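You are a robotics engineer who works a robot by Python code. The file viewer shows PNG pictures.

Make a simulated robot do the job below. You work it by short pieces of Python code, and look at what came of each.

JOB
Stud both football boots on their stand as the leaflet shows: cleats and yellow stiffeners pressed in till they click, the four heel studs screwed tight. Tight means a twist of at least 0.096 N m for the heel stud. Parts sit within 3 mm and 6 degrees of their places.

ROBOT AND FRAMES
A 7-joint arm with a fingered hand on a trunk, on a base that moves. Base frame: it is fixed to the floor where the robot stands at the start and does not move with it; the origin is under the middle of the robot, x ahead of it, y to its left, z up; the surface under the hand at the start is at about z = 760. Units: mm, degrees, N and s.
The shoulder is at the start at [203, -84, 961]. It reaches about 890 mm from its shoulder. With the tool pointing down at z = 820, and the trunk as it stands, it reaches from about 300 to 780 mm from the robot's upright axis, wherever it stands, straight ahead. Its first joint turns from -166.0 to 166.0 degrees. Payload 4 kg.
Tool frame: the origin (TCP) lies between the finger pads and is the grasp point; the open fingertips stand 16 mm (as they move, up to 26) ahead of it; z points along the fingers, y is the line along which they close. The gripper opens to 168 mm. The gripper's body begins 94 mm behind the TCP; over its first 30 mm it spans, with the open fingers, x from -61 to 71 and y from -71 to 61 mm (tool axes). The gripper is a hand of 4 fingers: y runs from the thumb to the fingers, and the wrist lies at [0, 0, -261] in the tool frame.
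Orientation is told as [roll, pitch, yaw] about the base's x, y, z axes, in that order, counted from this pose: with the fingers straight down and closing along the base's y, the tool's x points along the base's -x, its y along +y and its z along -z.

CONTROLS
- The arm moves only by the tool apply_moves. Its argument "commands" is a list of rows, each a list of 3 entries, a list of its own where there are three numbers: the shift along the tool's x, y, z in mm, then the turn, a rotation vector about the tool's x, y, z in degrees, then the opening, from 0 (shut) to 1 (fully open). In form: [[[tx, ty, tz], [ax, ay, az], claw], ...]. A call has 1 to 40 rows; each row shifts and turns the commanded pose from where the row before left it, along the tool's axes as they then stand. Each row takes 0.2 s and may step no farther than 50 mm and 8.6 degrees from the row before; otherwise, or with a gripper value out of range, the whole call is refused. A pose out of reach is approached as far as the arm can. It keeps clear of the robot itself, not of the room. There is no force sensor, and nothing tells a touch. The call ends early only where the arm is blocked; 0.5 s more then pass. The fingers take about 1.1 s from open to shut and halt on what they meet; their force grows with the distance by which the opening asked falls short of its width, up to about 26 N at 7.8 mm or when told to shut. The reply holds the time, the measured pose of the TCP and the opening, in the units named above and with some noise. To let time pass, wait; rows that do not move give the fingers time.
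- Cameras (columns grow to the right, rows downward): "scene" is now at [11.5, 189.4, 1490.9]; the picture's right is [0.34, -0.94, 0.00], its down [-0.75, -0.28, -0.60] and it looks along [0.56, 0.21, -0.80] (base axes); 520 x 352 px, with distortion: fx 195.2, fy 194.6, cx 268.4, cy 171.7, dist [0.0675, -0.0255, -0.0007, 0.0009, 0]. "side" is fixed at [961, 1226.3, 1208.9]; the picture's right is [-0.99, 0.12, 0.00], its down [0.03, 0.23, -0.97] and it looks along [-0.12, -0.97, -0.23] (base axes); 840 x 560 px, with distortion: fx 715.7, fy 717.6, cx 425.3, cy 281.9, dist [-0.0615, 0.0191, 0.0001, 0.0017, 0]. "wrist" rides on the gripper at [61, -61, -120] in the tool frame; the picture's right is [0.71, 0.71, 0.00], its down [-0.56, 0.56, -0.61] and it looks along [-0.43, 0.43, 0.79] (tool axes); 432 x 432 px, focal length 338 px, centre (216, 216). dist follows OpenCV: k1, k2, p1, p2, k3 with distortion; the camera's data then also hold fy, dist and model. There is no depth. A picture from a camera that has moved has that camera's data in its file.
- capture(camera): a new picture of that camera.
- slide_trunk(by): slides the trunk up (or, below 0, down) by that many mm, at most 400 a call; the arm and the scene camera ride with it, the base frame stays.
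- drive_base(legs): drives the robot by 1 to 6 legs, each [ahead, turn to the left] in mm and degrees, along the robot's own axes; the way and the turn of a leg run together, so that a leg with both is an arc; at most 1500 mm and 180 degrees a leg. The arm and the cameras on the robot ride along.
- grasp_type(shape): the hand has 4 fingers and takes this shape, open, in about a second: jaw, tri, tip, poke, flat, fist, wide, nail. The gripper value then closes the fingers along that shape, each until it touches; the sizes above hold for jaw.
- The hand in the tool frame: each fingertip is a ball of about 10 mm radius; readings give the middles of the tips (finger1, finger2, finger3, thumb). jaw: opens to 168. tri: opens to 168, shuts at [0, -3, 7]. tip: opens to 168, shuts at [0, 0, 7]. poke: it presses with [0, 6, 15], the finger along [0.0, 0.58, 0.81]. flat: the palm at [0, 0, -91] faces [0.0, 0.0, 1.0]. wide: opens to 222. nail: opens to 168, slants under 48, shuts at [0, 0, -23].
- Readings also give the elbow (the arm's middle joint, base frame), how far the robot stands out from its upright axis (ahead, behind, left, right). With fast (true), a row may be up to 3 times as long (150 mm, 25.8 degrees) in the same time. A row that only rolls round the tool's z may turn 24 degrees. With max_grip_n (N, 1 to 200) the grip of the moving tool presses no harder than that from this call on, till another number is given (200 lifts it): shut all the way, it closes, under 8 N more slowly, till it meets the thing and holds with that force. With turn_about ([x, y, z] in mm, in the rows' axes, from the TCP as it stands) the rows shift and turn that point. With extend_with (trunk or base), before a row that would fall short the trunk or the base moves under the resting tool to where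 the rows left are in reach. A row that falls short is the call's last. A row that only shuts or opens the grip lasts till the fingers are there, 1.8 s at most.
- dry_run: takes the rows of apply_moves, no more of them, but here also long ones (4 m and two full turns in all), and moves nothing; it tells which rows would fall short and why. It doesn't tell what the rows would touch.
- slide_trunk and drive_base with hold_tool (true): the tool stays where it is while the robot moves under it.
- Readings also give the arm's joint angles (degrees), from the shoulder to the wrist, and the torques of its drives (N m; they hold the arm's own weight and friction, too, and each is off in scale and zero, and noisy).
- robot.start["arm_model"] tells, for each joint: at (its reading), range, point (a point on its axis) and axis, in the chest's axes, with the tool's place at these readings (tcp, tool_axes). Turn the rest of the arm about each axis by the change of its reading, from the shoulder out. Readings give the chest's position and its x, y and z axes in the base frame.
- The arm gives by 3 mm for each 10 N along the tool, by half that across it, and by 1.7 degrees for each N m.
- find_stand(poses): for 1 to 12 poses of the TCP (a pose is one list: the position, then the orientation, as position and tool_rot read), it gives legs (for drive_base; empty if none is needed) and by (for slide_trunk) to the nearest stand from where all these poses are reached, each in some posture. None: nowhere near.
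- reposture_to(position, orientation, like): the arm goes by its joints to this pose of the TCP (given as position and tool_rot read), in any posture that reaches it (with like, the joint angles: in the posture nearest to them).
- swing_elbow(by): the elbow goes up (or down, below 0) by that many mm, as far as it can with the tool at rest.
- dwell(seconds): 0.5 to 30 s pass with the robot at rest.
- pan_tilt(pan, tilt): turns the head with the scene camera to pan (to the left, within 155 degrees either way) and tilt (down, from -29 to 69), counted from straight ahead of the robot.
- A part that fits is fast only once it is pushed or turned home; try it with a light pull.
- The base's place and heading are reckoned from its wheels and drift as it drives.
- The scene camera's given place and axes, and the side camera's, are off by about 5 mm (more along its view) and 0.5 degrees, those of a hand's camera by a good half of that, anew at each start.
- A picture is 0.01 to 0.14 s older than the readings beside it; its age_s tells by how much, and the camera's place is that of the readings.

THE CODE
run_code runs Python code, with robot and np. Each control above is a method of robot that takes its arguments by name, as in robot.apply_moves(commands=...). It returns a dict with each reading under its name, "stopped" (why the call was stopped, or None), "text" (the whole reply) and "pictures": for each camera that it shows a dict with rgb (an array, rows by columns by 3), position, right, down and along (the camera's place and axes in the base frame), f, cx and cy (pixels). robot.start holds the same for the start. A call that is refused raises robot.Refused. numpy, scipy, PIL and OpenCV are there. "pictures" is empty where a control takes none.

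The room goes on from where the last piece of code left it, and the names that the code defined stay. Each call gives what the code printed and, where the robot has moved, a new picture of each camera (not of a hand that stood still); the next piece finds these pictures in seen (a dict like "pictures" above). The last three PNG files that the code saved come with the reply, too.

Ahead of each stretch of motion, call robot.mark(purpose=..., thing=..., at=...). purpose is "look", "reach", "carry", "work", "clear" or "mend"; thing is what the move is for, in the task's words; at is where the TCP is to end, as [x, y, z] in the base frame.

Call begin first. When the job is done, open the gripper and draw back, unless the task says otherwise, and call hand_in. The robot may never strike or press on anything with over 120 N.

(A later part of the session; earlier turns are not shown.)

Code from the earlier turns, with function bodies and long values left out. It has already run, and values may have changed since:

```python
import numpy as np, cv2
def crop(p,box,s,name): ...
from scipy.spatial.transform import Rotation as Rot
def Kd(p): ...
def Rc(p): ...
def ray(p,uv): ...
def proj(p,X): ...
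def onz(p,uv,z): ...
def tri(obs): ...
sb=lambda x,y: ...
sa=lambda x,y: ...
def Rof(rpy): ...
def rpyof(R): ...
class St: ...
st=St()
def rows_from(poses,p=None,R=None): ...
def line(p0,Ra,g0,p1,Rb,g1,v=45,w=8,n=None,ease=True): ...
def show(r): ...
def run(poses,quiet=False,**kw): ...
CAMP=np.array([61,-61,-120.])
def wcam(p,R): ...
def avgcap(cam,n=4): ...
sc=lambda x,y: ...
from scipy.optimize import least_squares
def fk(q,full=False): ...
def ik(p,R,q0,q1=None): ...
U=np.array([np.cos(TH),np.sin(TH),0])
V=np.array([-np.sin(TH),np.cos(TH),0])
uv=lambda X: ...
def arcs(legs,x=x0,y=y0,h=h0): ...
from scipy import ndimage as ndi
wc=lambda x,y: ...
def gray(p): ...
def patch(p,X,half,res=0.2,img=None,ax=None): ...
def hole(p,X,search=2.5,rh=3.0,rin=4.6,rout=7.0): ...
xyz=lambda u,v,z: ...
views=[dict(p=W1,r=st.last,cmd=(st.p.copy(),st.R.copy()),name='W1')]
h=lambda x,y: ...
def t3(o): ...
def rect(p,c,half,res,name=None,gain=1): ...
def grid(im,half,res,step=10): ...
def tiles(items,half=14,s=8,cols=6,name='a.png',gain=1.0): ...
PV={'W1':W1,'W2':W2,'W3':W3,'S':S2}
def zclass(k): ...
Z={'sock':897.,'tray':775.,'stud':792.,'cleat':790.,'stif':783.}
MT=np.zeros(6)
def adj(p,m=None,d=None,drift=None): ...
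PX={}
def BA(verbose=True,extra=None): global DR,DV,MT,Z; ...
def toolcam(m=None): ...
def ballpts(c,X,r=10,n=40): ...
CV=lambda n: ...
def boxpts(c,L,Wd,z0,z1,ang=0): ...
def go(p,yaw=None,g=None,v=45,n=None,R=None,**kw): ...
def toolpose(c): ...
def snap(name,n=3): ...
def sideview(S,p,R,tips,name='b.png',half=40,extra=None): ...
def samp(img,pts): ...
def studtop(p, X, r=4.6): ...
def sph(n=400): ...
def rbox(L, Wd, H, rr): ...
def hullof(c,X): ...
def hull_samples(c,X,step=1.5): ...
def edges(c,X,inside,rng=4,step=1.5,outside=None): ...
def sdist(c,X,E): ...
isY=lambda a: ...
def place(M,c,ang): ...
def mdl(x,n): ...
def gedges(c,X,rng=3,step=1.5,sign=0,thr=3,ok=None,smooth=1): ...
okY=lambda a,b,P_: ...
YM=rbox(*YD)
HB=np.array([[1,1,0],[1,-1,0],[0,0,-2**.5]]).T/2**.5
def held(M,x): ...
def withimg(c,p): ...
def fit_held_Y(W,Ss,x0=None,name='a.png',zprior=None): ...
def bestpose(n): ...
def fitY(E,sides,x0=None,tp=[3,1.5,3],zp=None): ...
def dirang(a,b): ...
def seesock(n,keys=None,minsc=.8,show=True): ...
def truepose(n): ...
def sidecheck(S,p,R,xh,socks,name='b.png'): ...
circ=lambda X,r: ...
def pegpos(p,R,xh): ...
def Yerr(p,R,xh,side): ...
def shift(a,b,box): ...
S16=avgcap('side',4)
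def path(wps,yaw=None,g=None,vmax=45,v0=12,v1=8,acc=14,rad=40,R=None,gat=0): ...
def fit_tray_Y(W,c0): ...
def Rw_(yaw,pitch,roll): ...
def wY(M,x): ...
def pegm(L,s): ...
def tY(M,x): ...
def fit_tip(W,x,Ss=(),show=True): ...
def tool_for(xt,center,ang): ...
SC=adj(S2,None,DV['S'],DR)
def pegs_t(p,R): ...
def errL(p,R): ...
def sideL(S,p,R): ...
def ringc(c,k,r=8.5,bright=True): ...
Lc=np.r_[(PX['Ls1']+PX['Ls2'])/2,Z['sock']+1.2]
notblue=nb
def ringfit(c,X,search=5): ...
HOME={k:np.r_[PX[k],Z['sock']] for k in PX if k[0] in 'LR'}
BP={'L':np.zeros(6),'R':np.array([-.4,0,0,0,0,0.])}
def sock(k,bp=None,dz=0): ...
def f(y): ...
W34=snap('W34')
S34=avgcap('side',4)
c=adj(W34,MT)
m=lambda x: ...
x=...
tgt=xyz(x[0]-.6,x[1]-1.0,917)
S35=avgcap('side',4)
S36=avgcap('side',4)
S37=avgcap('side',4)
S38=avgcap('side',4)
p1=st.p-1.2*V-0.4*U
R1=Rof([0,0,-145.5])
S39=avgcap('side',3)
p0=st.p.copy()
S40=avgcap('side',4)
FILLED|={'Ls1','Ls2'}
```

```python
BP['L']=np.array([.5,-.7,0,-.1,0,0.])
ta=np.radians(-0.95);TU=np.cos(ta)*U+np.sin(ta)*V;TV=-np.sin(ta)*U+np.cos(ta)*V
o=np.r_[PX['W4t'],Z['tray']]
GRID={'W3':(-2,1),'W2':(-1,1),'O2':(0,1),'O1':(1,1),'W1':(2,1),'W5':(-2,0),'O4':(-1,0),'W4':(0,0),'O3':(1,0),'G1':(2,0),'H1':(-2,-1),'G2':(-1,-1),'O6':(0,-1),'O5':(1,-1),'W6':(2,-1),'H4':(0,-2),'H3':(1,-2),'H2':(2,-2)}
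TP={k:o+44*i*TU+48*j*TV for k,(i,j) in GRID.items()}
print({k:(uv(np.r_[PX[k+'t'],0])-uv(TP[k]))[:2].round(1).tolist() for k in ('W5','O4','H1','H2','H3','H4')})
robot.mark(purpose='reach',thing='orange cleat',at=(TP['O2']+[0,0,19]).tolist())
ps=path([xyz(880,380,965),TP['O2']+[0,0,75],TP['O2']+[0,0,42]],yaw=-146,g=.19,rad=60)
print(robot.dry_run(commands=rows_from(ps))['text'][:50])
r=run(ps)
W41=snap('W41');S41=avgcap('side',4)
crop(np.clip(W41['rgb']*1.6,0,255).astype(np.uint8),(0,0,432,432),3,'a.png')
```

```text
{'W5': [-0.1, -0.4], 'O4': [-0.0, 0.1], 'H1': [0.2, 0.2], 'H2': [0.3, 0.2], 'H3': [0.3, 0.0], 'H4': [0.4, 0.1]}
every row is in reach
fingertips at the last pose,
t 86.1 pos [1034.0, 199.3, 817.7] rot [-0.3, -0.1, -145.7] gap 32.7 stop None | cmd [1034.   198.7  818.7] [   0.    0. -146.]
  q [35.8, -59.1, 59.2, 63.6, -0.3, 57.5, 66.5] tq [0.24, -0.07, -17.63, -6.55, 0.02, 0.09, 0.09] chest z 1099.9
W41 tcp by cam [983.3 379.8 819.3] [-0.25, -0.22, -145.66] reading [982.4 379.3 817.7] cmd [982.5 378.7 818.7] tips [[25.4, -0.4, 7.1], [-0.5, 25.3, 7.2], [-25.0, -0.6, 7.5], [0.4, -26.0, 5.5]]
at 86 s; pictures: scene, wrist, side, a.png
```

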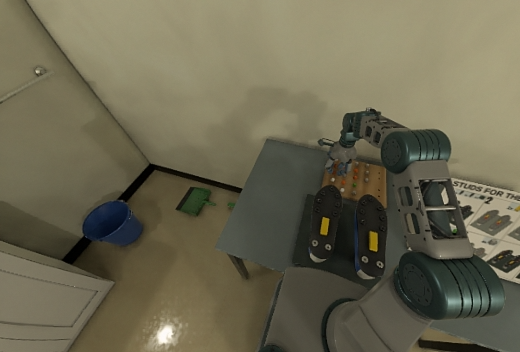

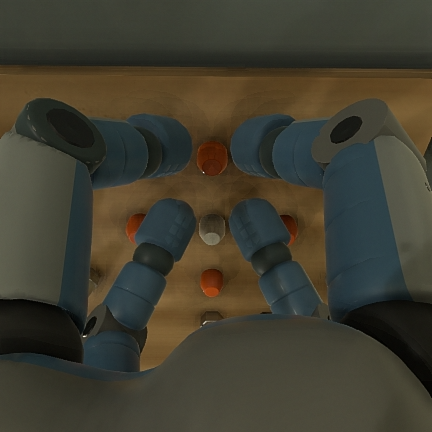

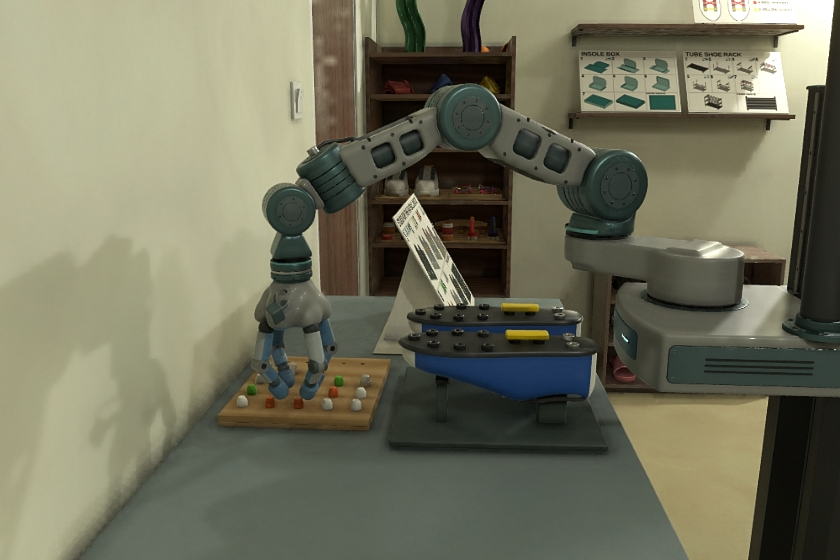

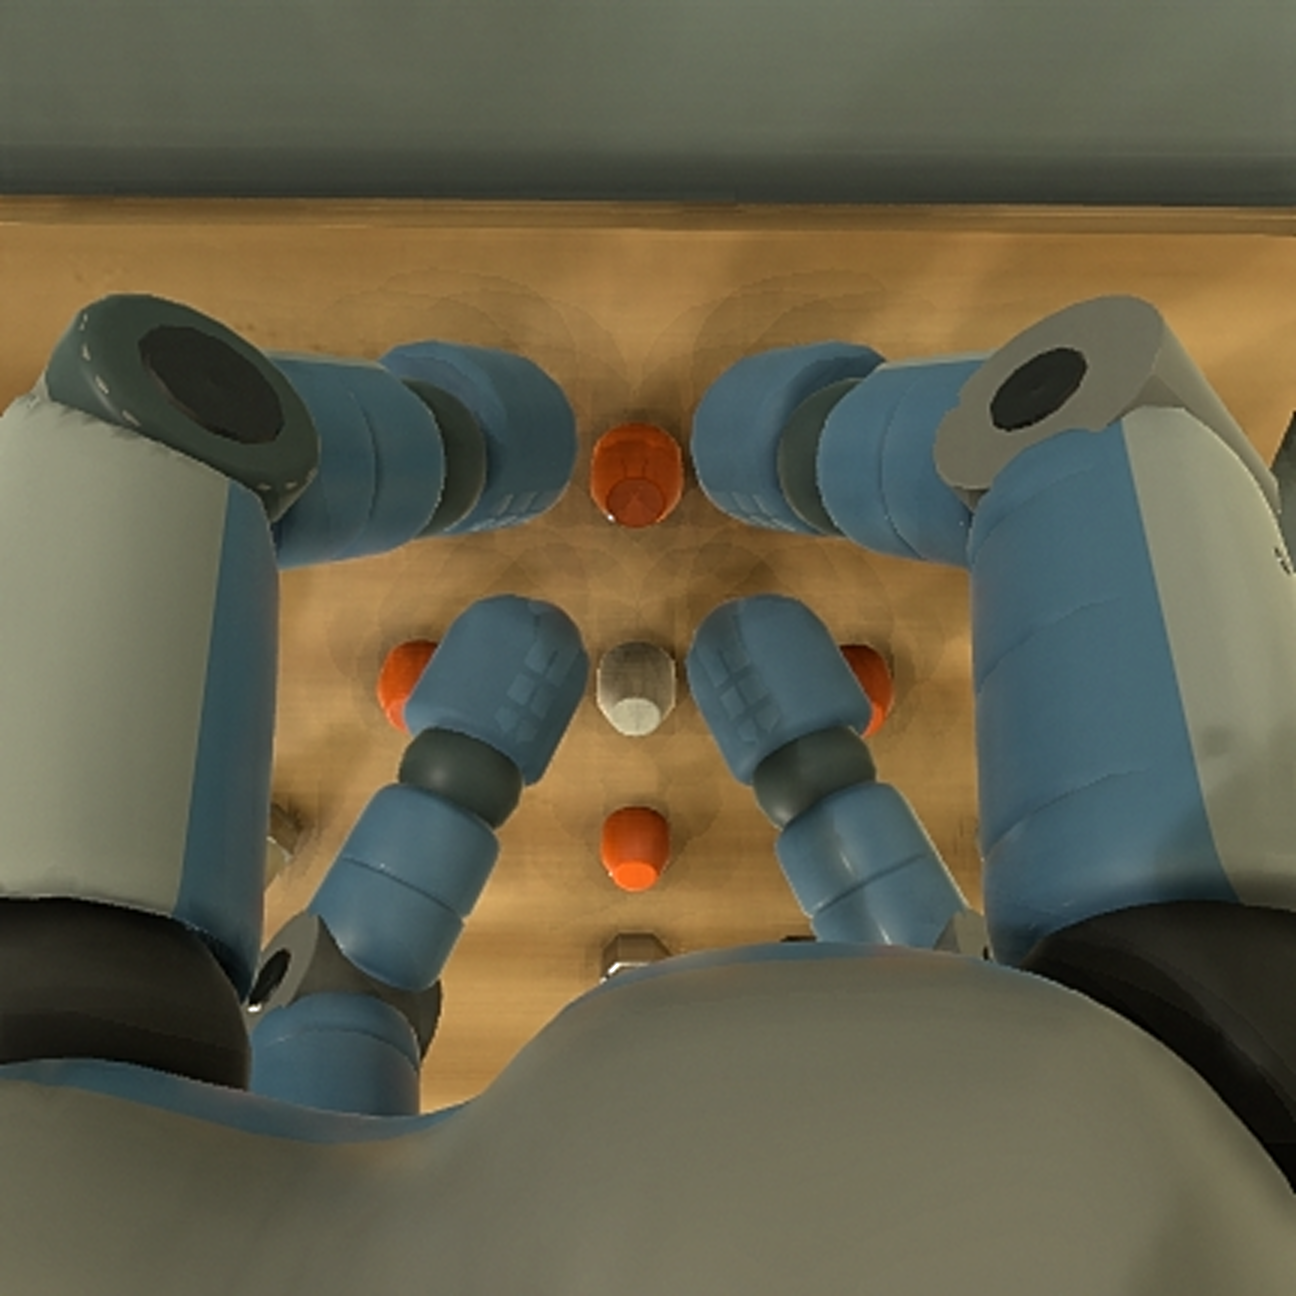

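```python
A48=np.linspace(0,2*np.pi,72,endpoint=False)
def cleat(r1,h1,r2,h,rr=.6):
    return np.vstack([np.c_[r*np.cos(A48),r*np.sin(A48),np.full(72,z)] for r,z in ((r1-rr*.6,0),(r1,rr),(r1,h1),(r2+rr*.4,h-rr*.7),(r2-rr*.5,h))])
c=adj(W41,MT);cs=withimg(SC,S40)
x=np.array([8,7,5,14,0,0,0,0,0.])
def cams_(x): return adj(W41,MT,np.r_[x[4:7],0,0,0])
for it in range(3):
    Ew={k:gedges(cams_(x),cleat(*x[:4])+TP[k],rng=3,ok=lambda a,b,P_:notblue(b),step=1,smooth=.6) for k in('O2','W4','O6')}
    Es={k:gedges(cs,cleat(*x[:4])+TP[k]+[x[7],0,x[8]],rng=1.6,step=1,smooth=.3) for k in('W1','W2','W3','W4','W5','W6','G1','G2')}
    s=least_squares(lambda x:np.concatenate([sdist(cams_(x),cleat(*x[:4])+TP[k],E)/.3 for k,E in Ew.items()]+[sdist(cs,cleat(*x[:4])+TP[k]+[x[7],0,x[8]],E)/.4 for k,E in Es.items()]+[x[4:]/.6]),x,loss='soft_l1',jac='3-point');x=s.x
print(x.round(2).tolist(),np.std(s.fun));CD=x[:4];CM=cleat(*CD)
tiles([(cams_(x),proj(cams_(x),TP[k]+[0,0,7])[0],k,hull_samples(cams_(x),CM+TP[k],1.5)[0]) for k in Ew],half=24,s=10,cols=3,gain=1.6)
tiles([(cs,proj(cs,TP[k]+[0,0,7])[0],k,hull_samples(cs,CM+TP[k]+[x[7],0,x[8]],1)[0]) for k in ('W1','W2','G2','O1')],half=10,s=18,cols=4,gain=1.3,name='b.png')
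p=toolpose(cams_(x))[0];print('cleat - tcp',uv(TP['O2']-p))
```

```text
[8.04, 7.47, 4.77, 14.31, -0.6, 0.44, -0.93, 0.32, 0.23] 1.3996998705045172
cleat - tcp [ -2.5   1.5 -42.8]
at 86 s; pictures: a.png, b.png
```

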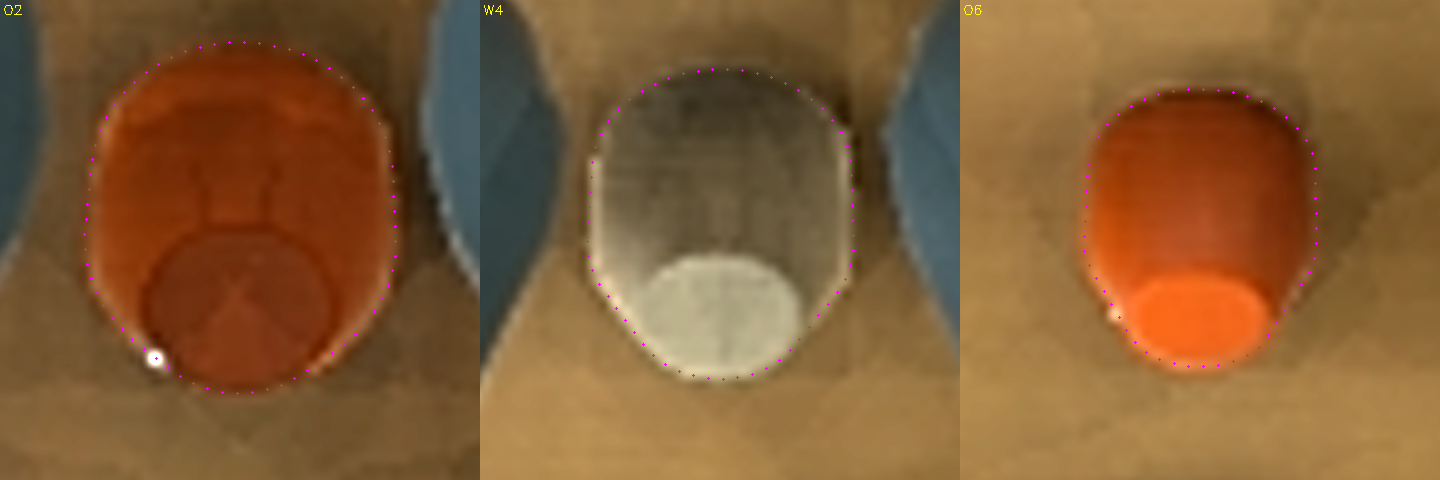

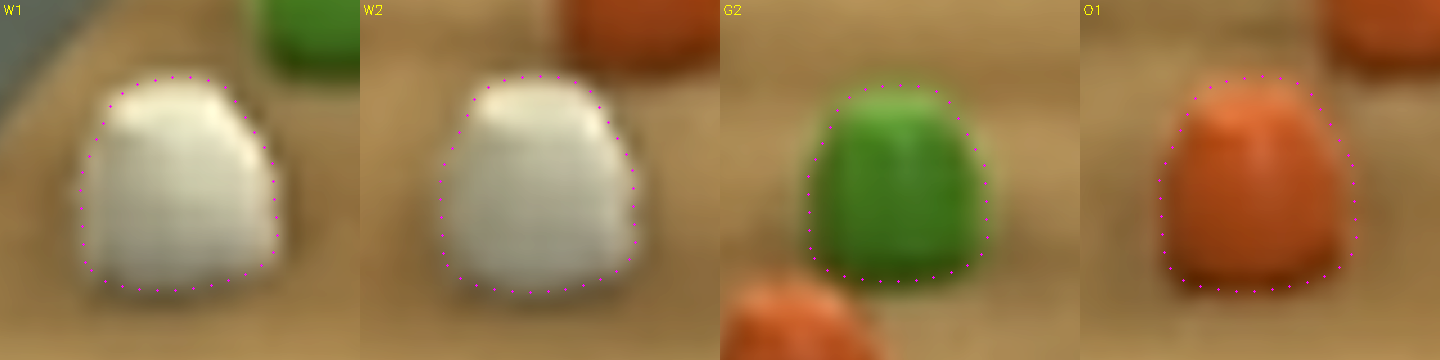

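```python
r=run(path([st.p-1.2*V+[0,0,795.5-st.p[2]]],v0=8,v1=3,acc=5));print(r['fingertips'])
r=run([(st.p.copy(),st.R,0)]*3,max_grip_n=10);W42=snap('W42')
robot.mark(purpose='carry',thing='orange cleat',at=(sock('Lo1')+[0,0,20]).tolist())
p0=st.p.copy()
r=run([(p0+[0,0,d],st.R,0) for d in (1.5,3,4)]);W43=snap('W43')
tiles([(w,np.array([213,185]),'W',[]) for w in (W42,W43)],half=60,s=6,cols=2,gain=2)
```

```text
t 87.2 pos [1033.8, 196.0, 796.5] rot [-0.3, -0.1, -145.7] gap 32.7 stop None | cmd [1033.8  197.6  795.5] [   0.    0. -146.]
  q [35.5, -58.4, 61.7, 63.7, -0.4, 54.9, 66.1] tq [0.18, 0.1, -17.6, -6.02, 0.01, -0.11, 0.05] chest z 1100.0
[[25.4, -0.4, 7.1], [-0.5, 25.3, 7.2], [-25.0, -0.6, 7.5], [0.4, -26.0, 5.5]]
t 88.7 pos [1034.5, 195.9, 796.0] rot [-0.4, -0.1, -146.2] gap 9.9 stop None | cmd [1033.8  197.6  795.5] [   0.    0. -146.]
  q [35.4, -58.4, 61.6, 63.7, -0.4, 54.9, 66.6] tq [0.43, 0.47, -16.51, -5.6, 0.05, 0.02, 0.05] chest z 1100.0
W42 tcp by cam [983.5 376.5 796.9] [-0.28, -0.18, -146.2] reading [983.5 376.  796. ] cmd [982.5 377.5 795.5] tips [[15.0, 0.1, 6.5], [-0.6, 11.7, 6.8], [-14.0, -0.7, 6.9], [0.0, -16.1, 7.3]]
t 89.8 pos [1033.0, 196.8, 799.4] rot [-0.4, -0.1, -146.2] gap 10.4 stop None | cmd [1033.8  197.6  799.5] [   0.    0. -146.]
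  q [35.5, -58.5, 61.1, 63.9, -0.4, 55.3, 66.6] tq [0.31, 0.22, -17.54, -5.97, 0.0, 0.1, 0.04] chest z 1100.0
W43 tcp by cam [982.5 376.4 801.2] [-0.31, -0.15, -146.22] reading [981.8 376.6 799.4] cmd [982.5 377.5 799.5] tips [[15.0, 0.1, 6.5], [-0.5, 12.3, 6.1], [-13.2, 0.2, 6.8], [0.0, -16.1, 7.3]]
at 90 s; pictures: scene, wrist, side, a.png
```

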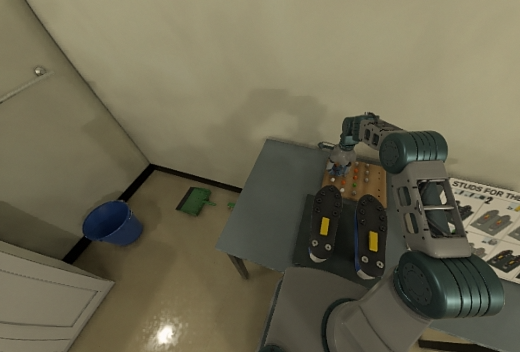

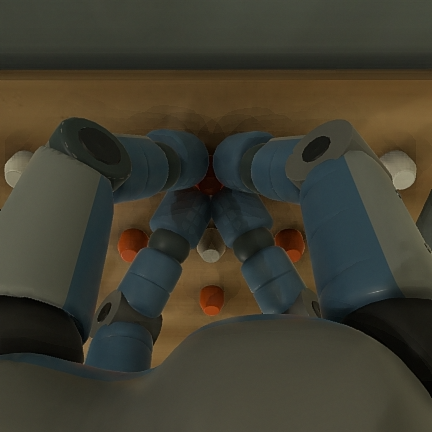

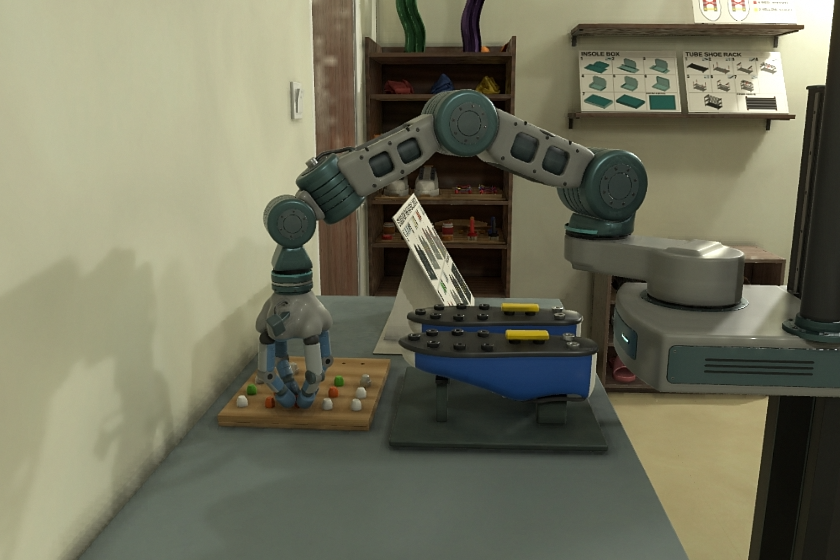

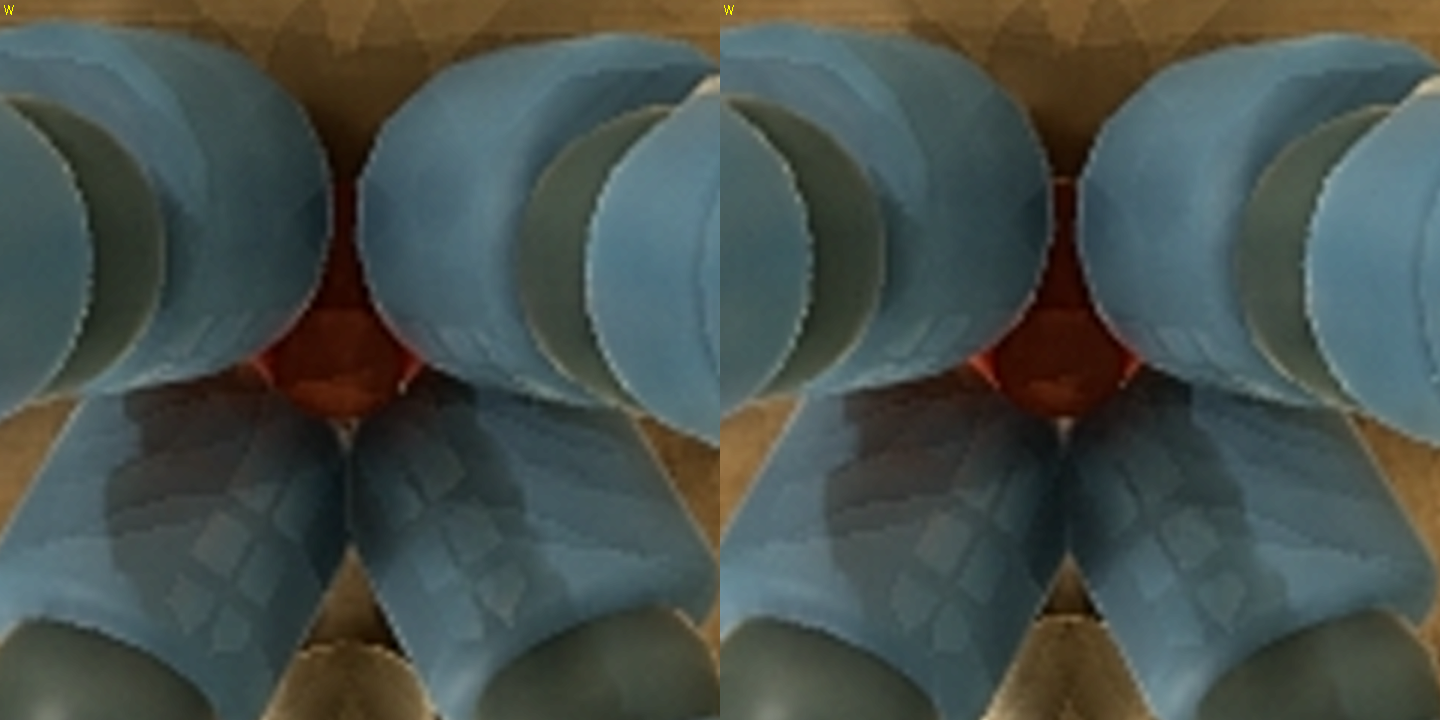

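```python
r=run(path([p0+[0,0,18],p0-20*U+[0,0,70]],v0=5,v1=10,acc=7,rad=15))
W44=snap('W44');S44=avgcap('side',5)
p,R=bestpose('W44')
tiles([(w,np.array([213,185]),'W',[]) for w in (W43,W44)],half=30,s=12,cols=2,gain=2.5)
tiles([(S44,proj(SC,p+[0,0,-12])[0],'s',hull_samples(withimg(SC,S44),CM+p+1.6*V-0.6*U+[0,0,-19.6],1.5)[0])],half=22,s=20,cols=1,gain=1.5,name='b.png')
```

```text
t 91.5 pos [1013.9, 198.1, 866.7] rot [-0.4, -0.1, -146.2] gap 10.4 stop None | cmd [1014.1  201.1  865.5] [   0.    0. -146.]
  q [38.5, -62.5, 50.2, 70.0, -0.4, 60.0, 67.8] tq [-0.36, 0.6, -16.21, -6.72, -0.13, 0.08, 0.05] chest z 1099.9
W44 tcp by cam [963.  374.4 866.4] [-0.31, -0.16, -146.13] reading [962.8 374.5 866.7] cmd [962.5 377.5 865.5] tips [[14.2, 0.3, 6.6], [-0.5, 12.3, 6.1], [-13.2, 0.2, 6.8], [0.0, -16.1, 7.3]]
at 92 s; pictures: scene, wrist, side, a.png, b.png
```

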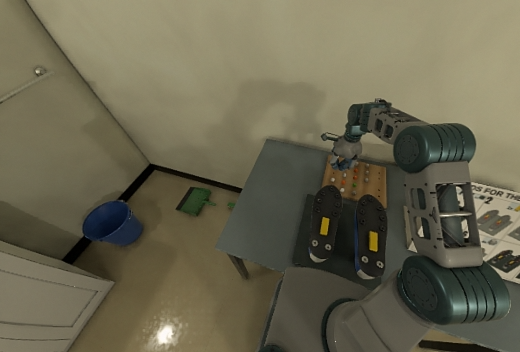

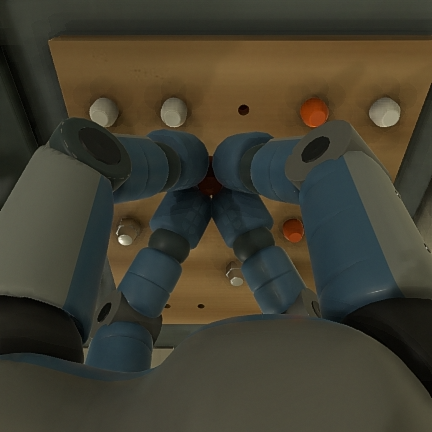

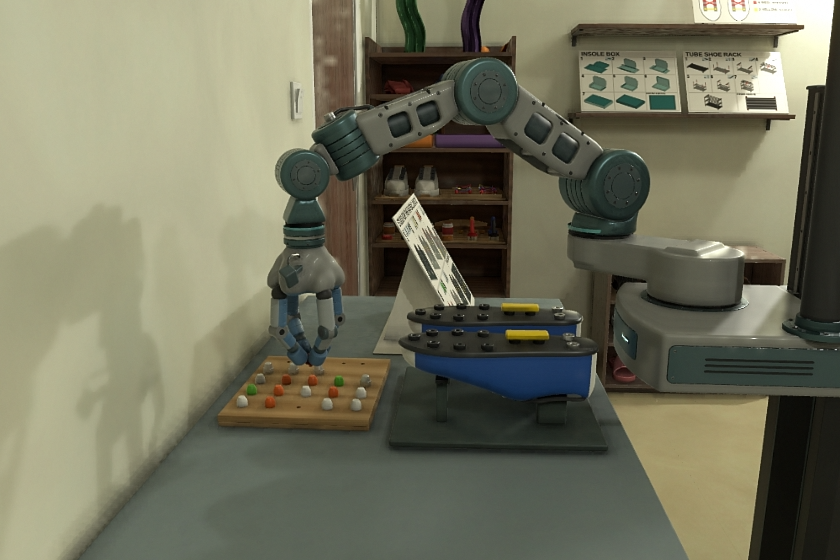

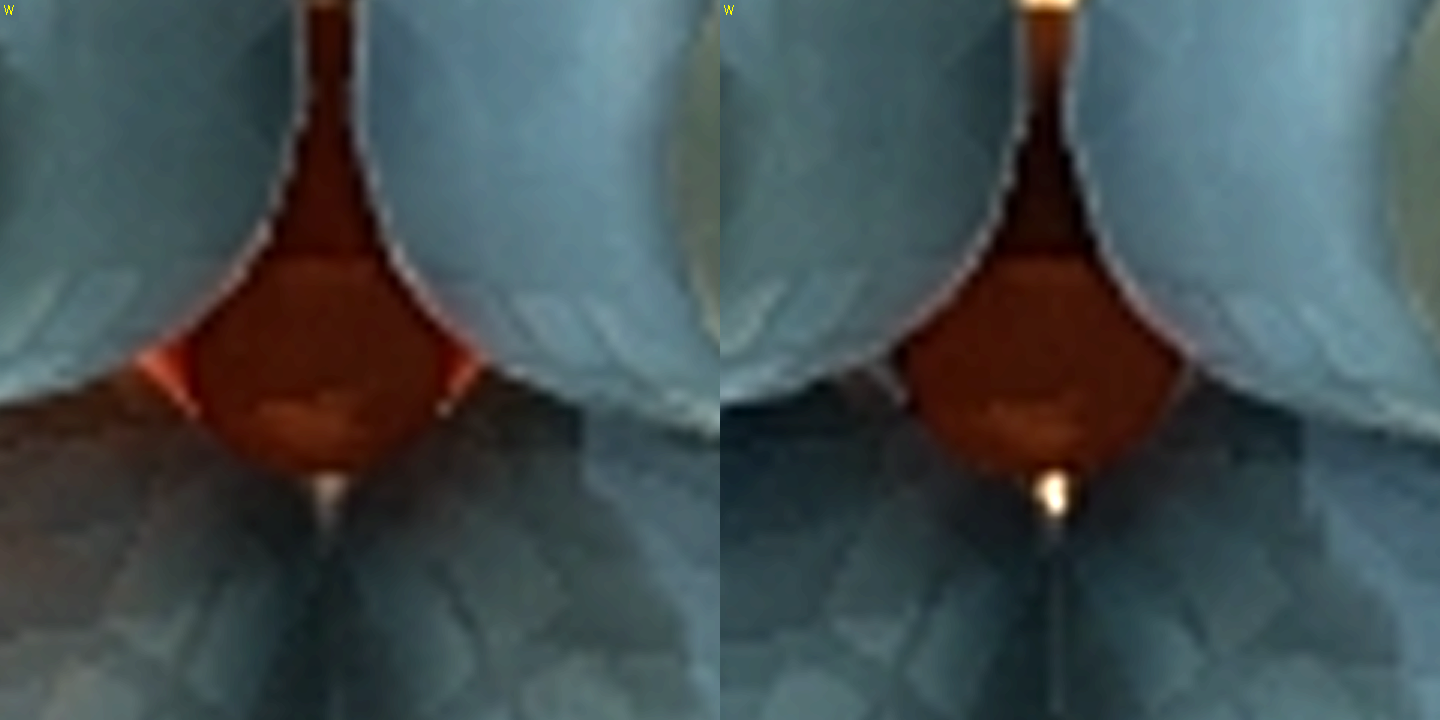

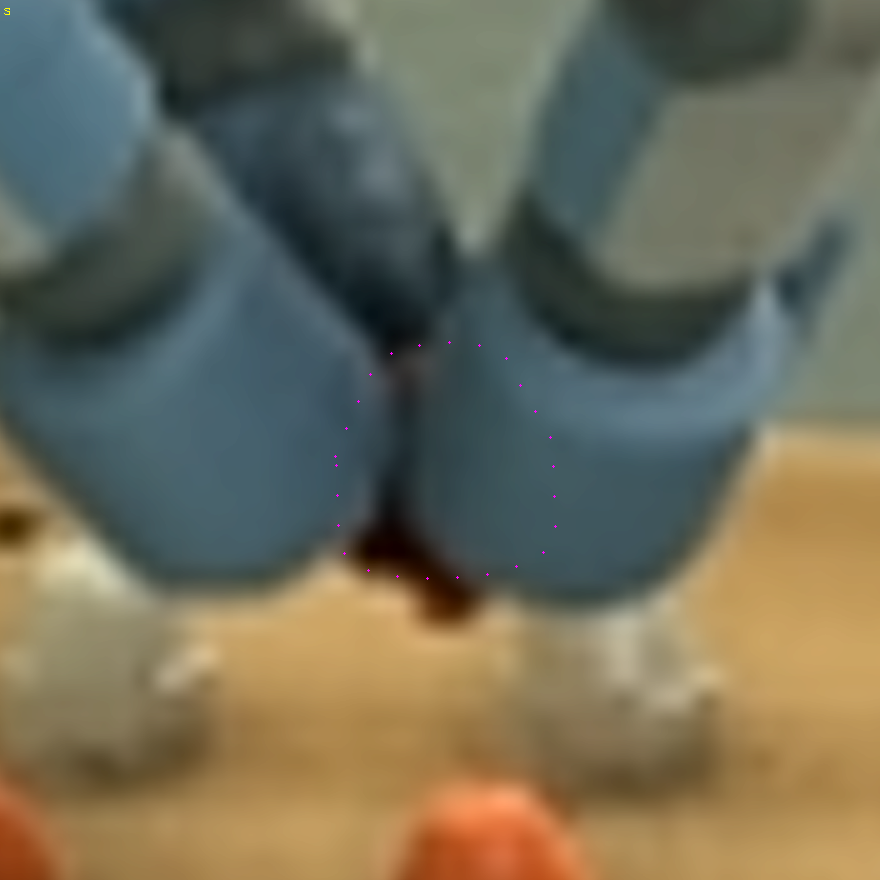

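```python
def held_cleat(W,zb=-19.6,ab0=(0,0),rt=4.75,H=14.3,show='a.png',srch=3.5):
    """top-face centre (a,b) of the held part, its base being at height zb in the hand frame"""
    tc=withimg(toolcam(),W);img=cv2.GaussianBlur(W['rgb'].astype(np.float32),(0,0),.5)
    cen=lambda a,b,z:HB@np.array([a,b,z])
    res=.1;half=rt+srch+1.5
    ch=[patch(tc,cen(ab0[0],ab0[1],zb+H),half,res,img=np.sqrt(img[...,i]+2),ax=(HB[:,0],HB[:,1]))[0] for i in range(3)]
    P3=np.dstack(ch);raw=P3**2-2
    near=(raw[...,2]>raw[...,0]*1.05)&(raw.sum(2)>70);near=ndi.binary_dilation(near,iterations=8)
    n=P3.shape[0];c0=(n-1)/2;th=np.linspace(0,2*np.pi,72,endpoint=False);best=(-1,0,0)
    gx=np.dstack([cv2.Sobel(c,cv2.CV_32F,1,0,ksize=5) for c in ch]);gy=np.dstack([cv2.Sobel(c,cv2.CV_32F,0,1,ksize=5) for c in ch])
    k=int(srch/res);sc=np.zeros((2*k+1,2*k+1))
    for t in th:
        g=np.minimum(np.linalg.norm(gx*np.cos(t)+gy*np.sin(t),axis=2),14)-.7*np.minimum(np.linalg.norm(-gx*np.sin(t)+gy*np.cos(t),axis=2),14);g[near]=0
        j=int(round(c0+rt/res*np.cos(t)));i=int(round(c0+rt/res*np.sin(t)));sc+=g[i-k:i+k+1,j-k:j+k+1]
    sc=cv2.GaussianBlur(sc,(0,0),1);i,j=np.unravel_index(sc.argmax(),sc.shape);a,b=ab0[0]+(j-k)*res,ab0[1]+(i-k)*res
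    top=np.array([cen(a+rt*np.cos(t),b+rt*np.sin(t),zb+H) for t in th[::2]]);base=np.array([cen(a+7.9*np.cos(t),b+7.9*np.sin(t),zb+.3) for t in th[8:29]])
    if show: tiles([(tc,np.array([211,178]),'top %.1f %.1f'%(a,b),np.vstack([proj(tc,top),proj(tc,base)]))],half=32,s=10,cols=1,gain=float(np.clip(110/np.percentile(W['rgb'][165:195,200:225].max(2),60),1.2,3.5)),name=show)
    return np.array([a,b]),sc.max()/72
for w in (W42,W43,W44): print(held_cleat(w))
t=np.array(st.last['fingertips']);print('finger centre',HB.T@np.array([(t[0,0]+t[2,0])/2,(t[1,1]+t[3,1])/2,0]))
```

```text
(array([-1. ,  1.8]), np.float64(7.801440595067506))
(array([-0.7,  1.9]), np.float64(7.228217986300109))
(array([-0.7,  0.9]), np.float64(7.48724396383411))
finger centre [-1.   1.7  0. ]
at 92 s; pictures: a.png
```

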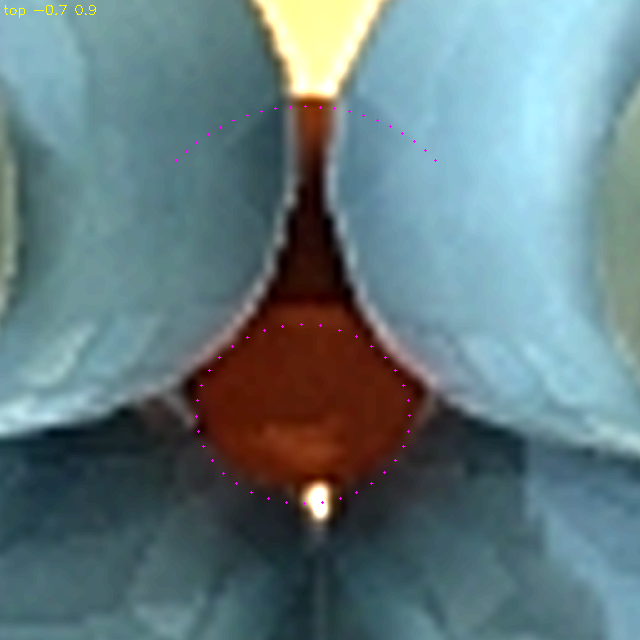

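```python
def held_cleat2(W,tips,zb=-19.6,H=14.3,rt=4.75,rb=7.9,show='a.png'):
    t=np.array(tips);fc=(HB.T@np.array([(t[0,0]+t[2,0])/2,(t[1,1]+t[3,1])/2,0]))[:2]
    tc=withimg(toolcam(),W);cen=lambda a,b,z:HB@np.array([a,b,z])
    ab,_=held_cleat(W,zb,fc,rt,H,show=None,srch=1.6);a=ab[0]
    img=np.sqrt(cv2.GaussianBlur(W['rgb'].astype(np.float32),(0,0),.5)+2)
    bs=np.arange(-2.2,2.21,.05)
    def prof(r,z,sgn,offs,a_,b0):
        pr=np.mean([samp(img,proj(tc,[cen(a_+o,b0+d+sgn*np.sqrt(r*r-(a_+o-a)**2),z) for d in bs])) for o in offs],0)
        return np.linalg.norm(np.gradient(pr,axis=0),axis=1)
    g1=prof(rt,zb+H,1,np.linspace(-1.2,1.2,5),a,fc[1]);g2=prof(rt,zb+H,-1,[-2.4,-1.8,-1.2,1.2,1.8,2.4],a,fc[1])
    g=g1/g1.max()+g2/g2.max();b=fc[1]+bs[g.argmax()]
    near=HB.T@((t[0]+t[3])/2);q=proj(tc,cen(0,b+rb,zb))[0];row=W['rgb'][int(q[1])+3,200:226].astype(float)
    slit=200+np.argmax(ndi.uniform_filter1d(row[:,0]+row[:,1]*.3-1.3*row[:,2],3));o_,v_=ray(tc,(slit,q[1]));a_s=(HB.T@(o_+v_*(-zb-o_[2])/v_[2]))[0]
    g3=prof(rb,zb+.3,1,[-.3,0,.3],a_s,b);bb=b+bs[g3.argmax()]
    th=np.linspace(0,6.28,36)
    if show: tiles([(tc,np.array([212,178]),'top %.1f %.1f base %.1f'%(a,b,bb),proj(tc,[cen(a+rt*np.cos(t),b+rt*np.sin(t),zb+H) for t in th]+[cen(a+rb*np.cos(t),bb+rb*np.sin(t),zb+.3) for t in th[5:14]]))],half=32,s=9,cols=1,gain=float(np.clip(110/np.percentile(W['rgb'][165:195,200:225].max(2),60),1.0,3.5)),name=show)
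    print('fingers',fc.round(2).tolist(),'top',round(a,2),round(b,2),'base b',round(bb,2))
    return fc,np.array([a,b]),bb
held_cleat2(W44,st.last['fingertips'])
def locate(n,boot,show=True,minsc=.75,extra=()):
    """shift (base axes) of the boot's sockets as seen from this picture's camera data"""
    c=adj(PV[n],MT);out={}
    for k in HOME:
        if k[0]!=boot or k in FILLED: continue
        X=sock(k)
        if (X-c['position'])@c['along']<50: continue
        ring=proj(c,X+5.5*np.c_[np.cos(np.arange(12)*.5236),np.sin(np.arange(12)*.5236),np.zeros(12)])
        if ring.min()<1 or ring.max()>430: continue
        col=samp(c['rgb'].astype(np.float32),ring)
        if (col[:,2]>col[:,0]*1.15+2).any(): continue
        px,s=hole(c,X,search=3.5,rout=5.5)
        if s>minsc:
            out[k]=(px,onz(c,px,X[2])-X)
            if show: print('  ',k,round(s,2),px,'off',uv(out[k][1])[:2].round(2).tolist())
    return out
k='Lo1';hv=sock(k)-28*V;hv[2]=945
ps=path([xyz(900,385,955),hv+60*U+[0,0,8],hv],rad=70)
r=run(ps)
W45=snap('W45');o=locate('W45','L');held_cleat2(W45,st.last['fingertips'])
```

```text
fingers [-0.99, 1.7] top -0.69 1.85 base b 1.5
t 94.1 pos [762.7, 272.9, 944.8] rot [-0.3, -0.1, -146.2] gap 10.5 stop None | cmd [762.4 273.5 945. ] [   0.    0. -146.]
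  q [59.7, -107.5, 13.4, 113.4, -0.4, 53.2, 91.6] tq [-0.29, 0.61, -9.94, -6.33, -0.14, 0.05, 0.04] chest z 1103.0
W45 tcp by cam [702.4 403.8 943.1] [-0.25, -0.04, -146.31] reading [702.3 403.6 944.8] cmd [701.9 404.2 945. ] tips [[14.2, 0.3, 6.6], [-0.5, 12.3, 6.1], [-12.5, 0.7, 6.7], [0.0, -16.1, 7.3]]
   Lg 0.79 [395.9 159.2] off [-1.7, 0.32]
   Lo1 0.91 [207.7  93.6] off [-0.77, 0.63]
   Lo2 0.91 [285.   90.5] off [-0.98, 0.42]
   Lo3 0.86 [356.6 106.3] off [-1.56, 0.27]
fingers [-0.74, 1.94] top -0.74 2.04 base b 1.39
at 94 s; pictures: scene, wrist, side, a.png
```

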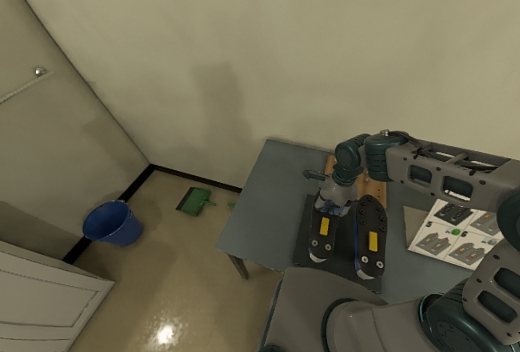

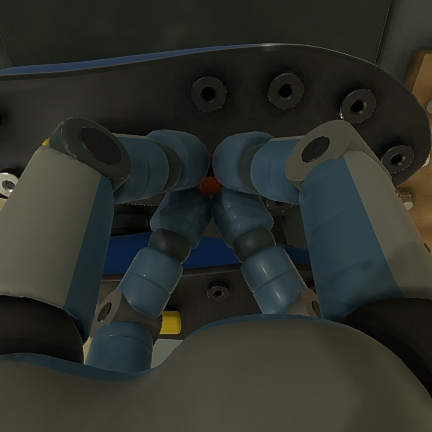

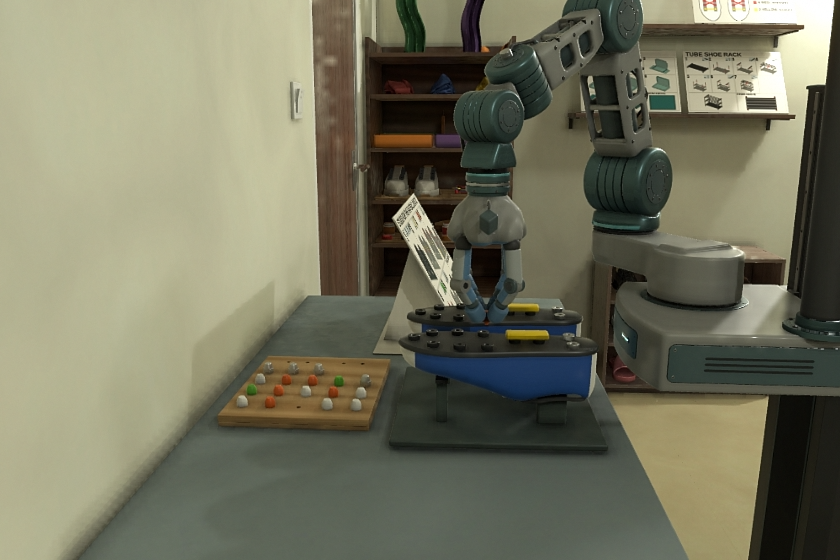

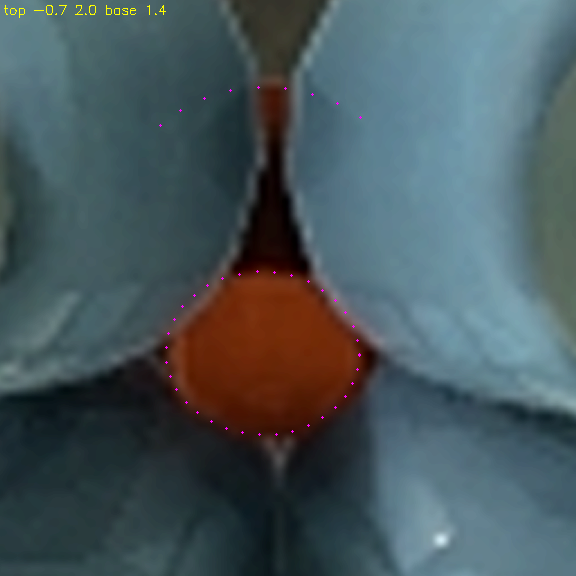

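```python
def refine(n,boot,obs,sb=.5,upd=True):
    """true TCP pose of picture n, and the boot's slide, from the readings and the seen sockets"""
    v=[v for v in views if v['name']==n][-1];a,B=toolpose(v['p']);rd=np.array(v['r']['position'])-a
    Br=Rof(v['r']['tool_rot']);drr=np.degrees(Rot.from_matrix(Br@B.T).as_rotvec())
    def f(y):
        c=adj(PV[n],MT,y[:6]);bp=BP[boot]+np.array([y[6],y[7],0,y[8],0,y[9]])
        e=[y[:3]/.65,(y[:3]+np.cross(np.radians(y[3:6]),-B@CAMP)-rd)/.65,y[3:6]/.08,(y[3:6]-drr)/.08,y[6:8]/sb,[y[8]/(sb*.5),y[9]/(sb*.5)]]
        for k,(px,_) in obs.items():
            X=sock(k,bp);dv=X-c['position'];ob=np.degrees(np.arccos(-dv[2]/np.linalg.norm(dv)))
            e.append((proj(c,X)[0]-px)/(.35 if ob<42 else .7))
        return np.concatenate(e)
    y=least_squares(f,np.zeros(10),loss='soft_l1',f_scale=2).x
    if upd: BP[boot]=BP[boot]+np.array([y[6],y[7],0,y[8],0,y[9]])
    p,R=toolpose(adj(PV[n],None,y[:6]));print(' true tcp',uv(p),'boot',BP[boot].round(2).tolist())
    return p,R
def peg_tool(top,bb,zb,H=14.3,L=6):
    tilt=np.clip((bb-top[1])/H,-.06,.06)
    return HB@np.array([top[0],top[1]+tilt*(H+L*.7),zb-L])
def sidepeg(S,p,R,pg,k,name='b.png'):
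    X=p+R@pg;cs=withimg(SC,S)
    tiles([(S,proj(SC,sock(k,dz=6))[0],'side '+k,np.vstack([proj(SC,circ(X,2.2))[::3],proj(SC,circ(sock(k,dz=1.2),8.6))[::2]]))],half=18,s=16,cols=1,gain=2,name=name)
p,R=refine('W45','L',o)
pg=peg_tool(np.array([-.6,2.0]),1.4,-19.6)
e=p+R@pg-sock(k,dz=1.2);print('peg err',uv(e))
r=run(path([st.p-e+[0,0,11],st.p-e+[0,0,3]],v0=8,v1=3,acc=5,rad=12))
W46=snap('W46');S46=avgcap('side',4);o=locate('W46','L');p,R=refine('W46','L',o,sb=.2)
e=p+R@pg-sock(k,dz=1.2);print('peg err',uv(e));sidepeg(S46,p,R,pg,k)
```

```text
true tcp [702.8 403.7 944.4] boot [-0.07, -0.66, 0.0, -0.29, 0.0, -0.06]
peg err [  0.7 -27.3  20.6]
t 95.6 pos [768.8, 301.6, 929.0] rot [-0.4, -0.2, -146.2] gap 10.5 stop None | cmd [766.5 300.4 927.4] [   0.    0. -146.]
  q [56.1, -107.5, 17.4, 111.5, -0.5, 51.2, 95.2] tq [-0.15, 0.21, -10.82, -6.07, -0.09, -0.1, 0.07] chest z 1103.0
W46 tcp by cam [703.3 433.  929.2] [-0.37, -0.1, -146.1] reading [703.2 433.  929. ] cmd [701.2 431.4 927.4] tips [[14.2, 0.3, 6.6], [-0.5, 12.3, 6.1], [-12.5, 0.7, 6.7], [0.0, -16.1, 7.3]]
   Li1 0.86 [217.8 248.2] off [0.86, -0.59]
 true tcp [702.9 433.1 929. ] boot [-0.02, -0.69, 0.0, -0.29, 0.0, -0.06]
peg err [0.6 2.2 5.2]
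Traceback (most recent call last):
  File "code70", line 28, in <module>
    e=p+R@pg-sock(k,dz=1.2);print('peg err',uv(e));sidepeg(S46,p,R,pg,k)
                                                   ~~~~~~~^^^^^^^^^^^^^^
  File "code70", line 22, in sidepeg
    tiles([(S,proj(SC,sock(k,dz=6))[0],'side '+k,np.vstack([proj(SC,circ(X,2.2))[::3],proj(SC,circ(sock(k,dz=1.2),8.6))[::2]]))],half=18,s=16,cols=1,gain=2,name=name)
                                                                    ~~~~^^^^^^^
  File "code30", line 17, in <lambda>
    circ=lambda X,r: X+r*np.c_[np.cos(t),np.sin(t),0*t]
                     ~^~~~~~~~~~~~~~~~~~~~~~~~~~~~~~~~~
ValueError: operands could not be broadcast together with shapes (3,) (4,9)
at 96 s; pictures: scene, wrist, side
```

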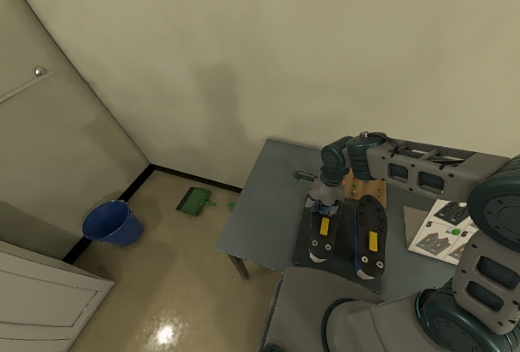

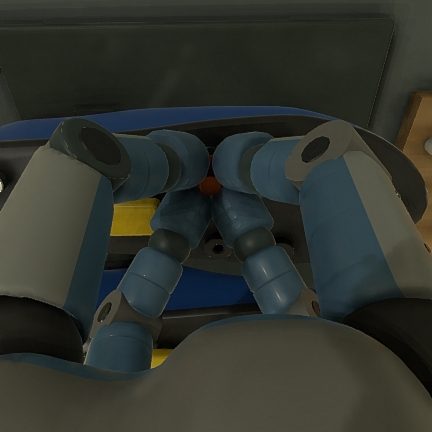

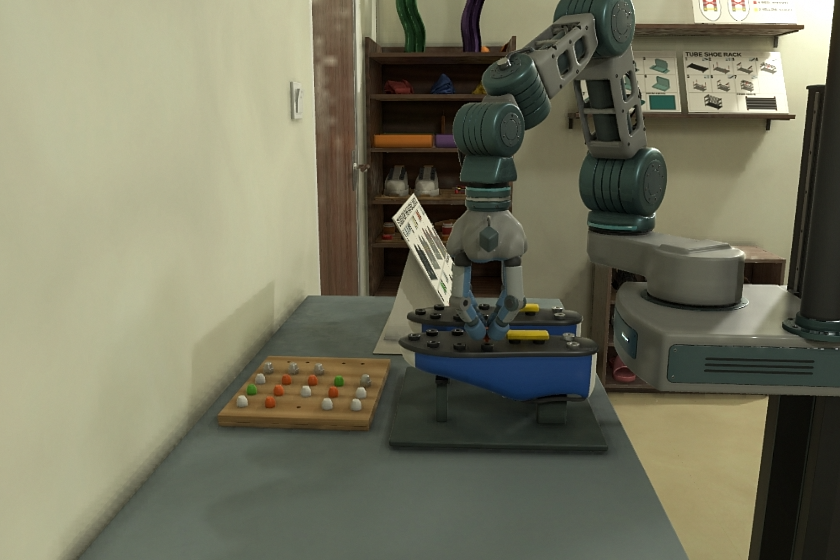

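```python
def circ(X,r,n=40):
    a=np.linspace(0,2*np.pi,n,endpoint=False);return X+r*np.c_[np.cos(a),np.sin(a),0*a]
p1=st.p-e*[1,1,0]
r=run([(p1+[0,0,-1.5],st.R,0),(p1+[0,0,-3],st.R,0)])
W47=snap('W47');S47=avgcap('side',4);o=locate('W47','L');p,R=refine('W47','L',o,sb=.1)
e=p+R@pg-sock(k,dz=1.2);print('peg err',uv(e));sidepeg(S47,p,R,pg,k)
```

```text
t 96.6 pos [767.7, 298.1, 923.9] rot [-0.4, -0.1, -146.2] gap 10.2 stop None | cmd [765.5 298.4 924.4] [   0.    0. -146.]
  q [56.4, -107.6, 17.6, 112.1, -0.5, 50.4, 94.9] tq [0.06, 0.15, -11.05, -5.88, -0.02, 0.0, 0.04] chest z 1103.0
W47 tcp by cam [703.4 430.2 923.5] [-0.29, -0.17, -146.16] reading [702.8 429.3 923.9] cmd [700.6 429.2 924.4] tips [[14.2, 0.3, 6.6], [-0.5, 12.3, 6.1], [-12.5, 0.3, 7.3], [0.0, -16.1, 7.3]]
   Li1 0.87 [218.5 250.2] off [1.27, 0.3]
 true tcp [702.6 429.9 923.6] boot [0.0, -0.69, 0.0, -0.28, 0.0, -0.06]
peg err [ 0.3 -1.  -0.2]
at 97 s; pictures: scene, wrist, side, b.png
```

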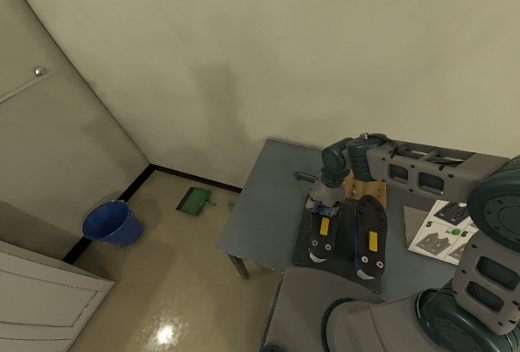

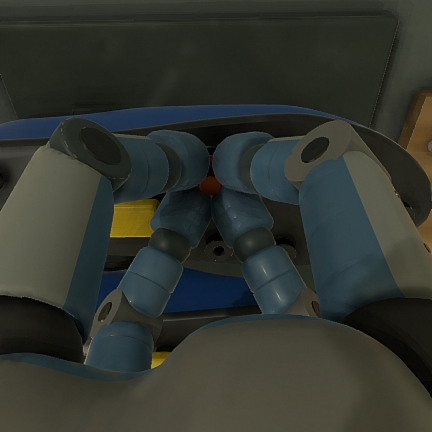

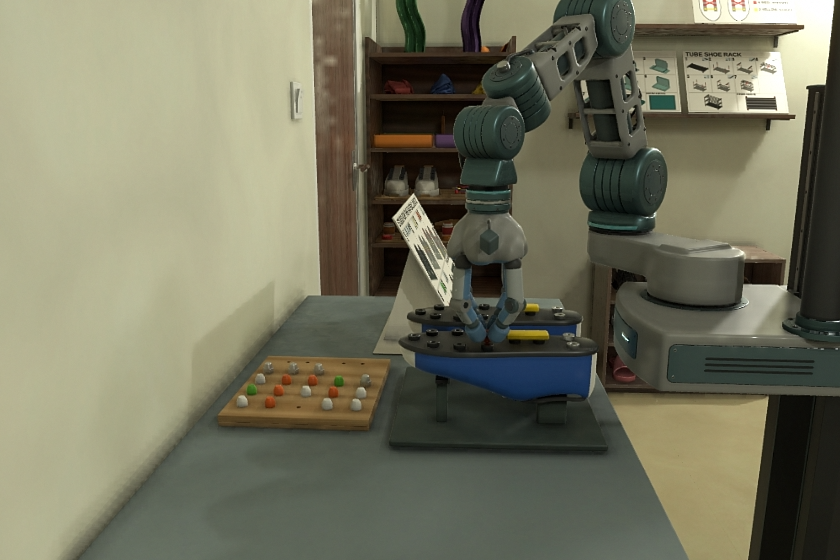

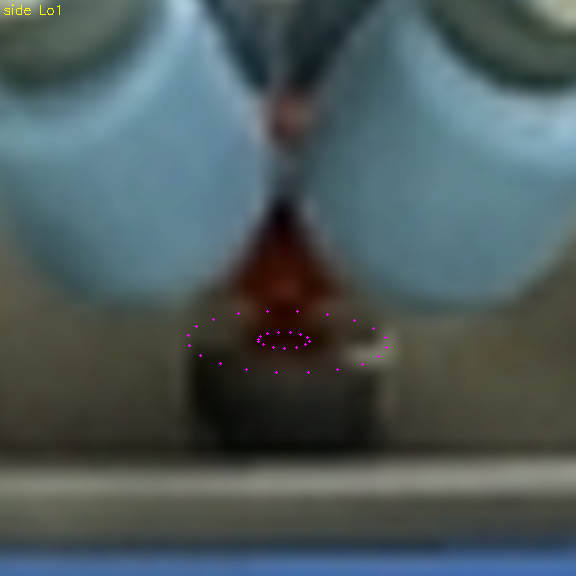

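```python
BOX={'L':(('toe',(398,330,430,368)),('side',(430,362,500,400)),('heel',(580,340,602,402))),'R':(('toe',(405,310,430,328)),('side',(430,321,500,329)),('heel',(565,312,586,333)))}
def bootshift(a,b,boot): return [(nm,shift(a,b,bx)) for nm,bx in BOX[boot]]
p1=st.p+0.4*V
r=run([(p1+[0,0,-d],st.R,0) for d in (2,4,6)])
W48=snap('W48');S48=avgcap('side',4);o=locate('W48','L');p,R=refine('W48','L',o,sb=.1,upd=False)
e=p+R@pg-sock(k,dz=1.2);print('peg err',uv(e));sidepeg(S48,p,R,pg,k);held_cleat2(W48,r['fingertips']);print(bootshift(S47,S48,'L'))
```

```text
t 97.7 pos [768.2, 299.1, 920.9] rot [-0.4, -0.1, -146.1] gap 10.1 stop None | cmd [765.6 298.8 918.4] [   0.    0. -146.]
  q [56.3, -107.4, 18.2, 112.3, -0.6, 49.6, 94.8] tq [0.92, 0.81, -10.21, -5.26, 0.5, 0.02, 0.04] chest z 1103.0
W48 tcp by cam [703.5 429.8 919.9] [-0.4, -0.09, -146.07] reading [703.1 430.4 920.9] cmd [700.6 429.6 918.4] tips [[14.2, 0.3, 6.6], [-0.5, 12.3, 6.1], [-12.5, 0.3, 7.3], [0.7, -15.0, 6.4]]
   Li1 0.87 [217.1 256. ] off [0.6, -1.21]
 true tcp [703.1 430.5 920. ] boot [0.0, -0.69, 0.0, -0.28, 0.0, -0.06]
peg err [ 0.8 -0.4 -3.8]
fingers [-0.35, 1.56] top -1.35 1.96 base b 2.26
[('toe', (-0.18, -0.12, 0.998)), ('side', (-0.0, -0.02, 0.999)), ('heel', (-0.16, 0.1, 0.998))]
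at 98 s; pictures: scene, wrist, side, b.png, a.png
```

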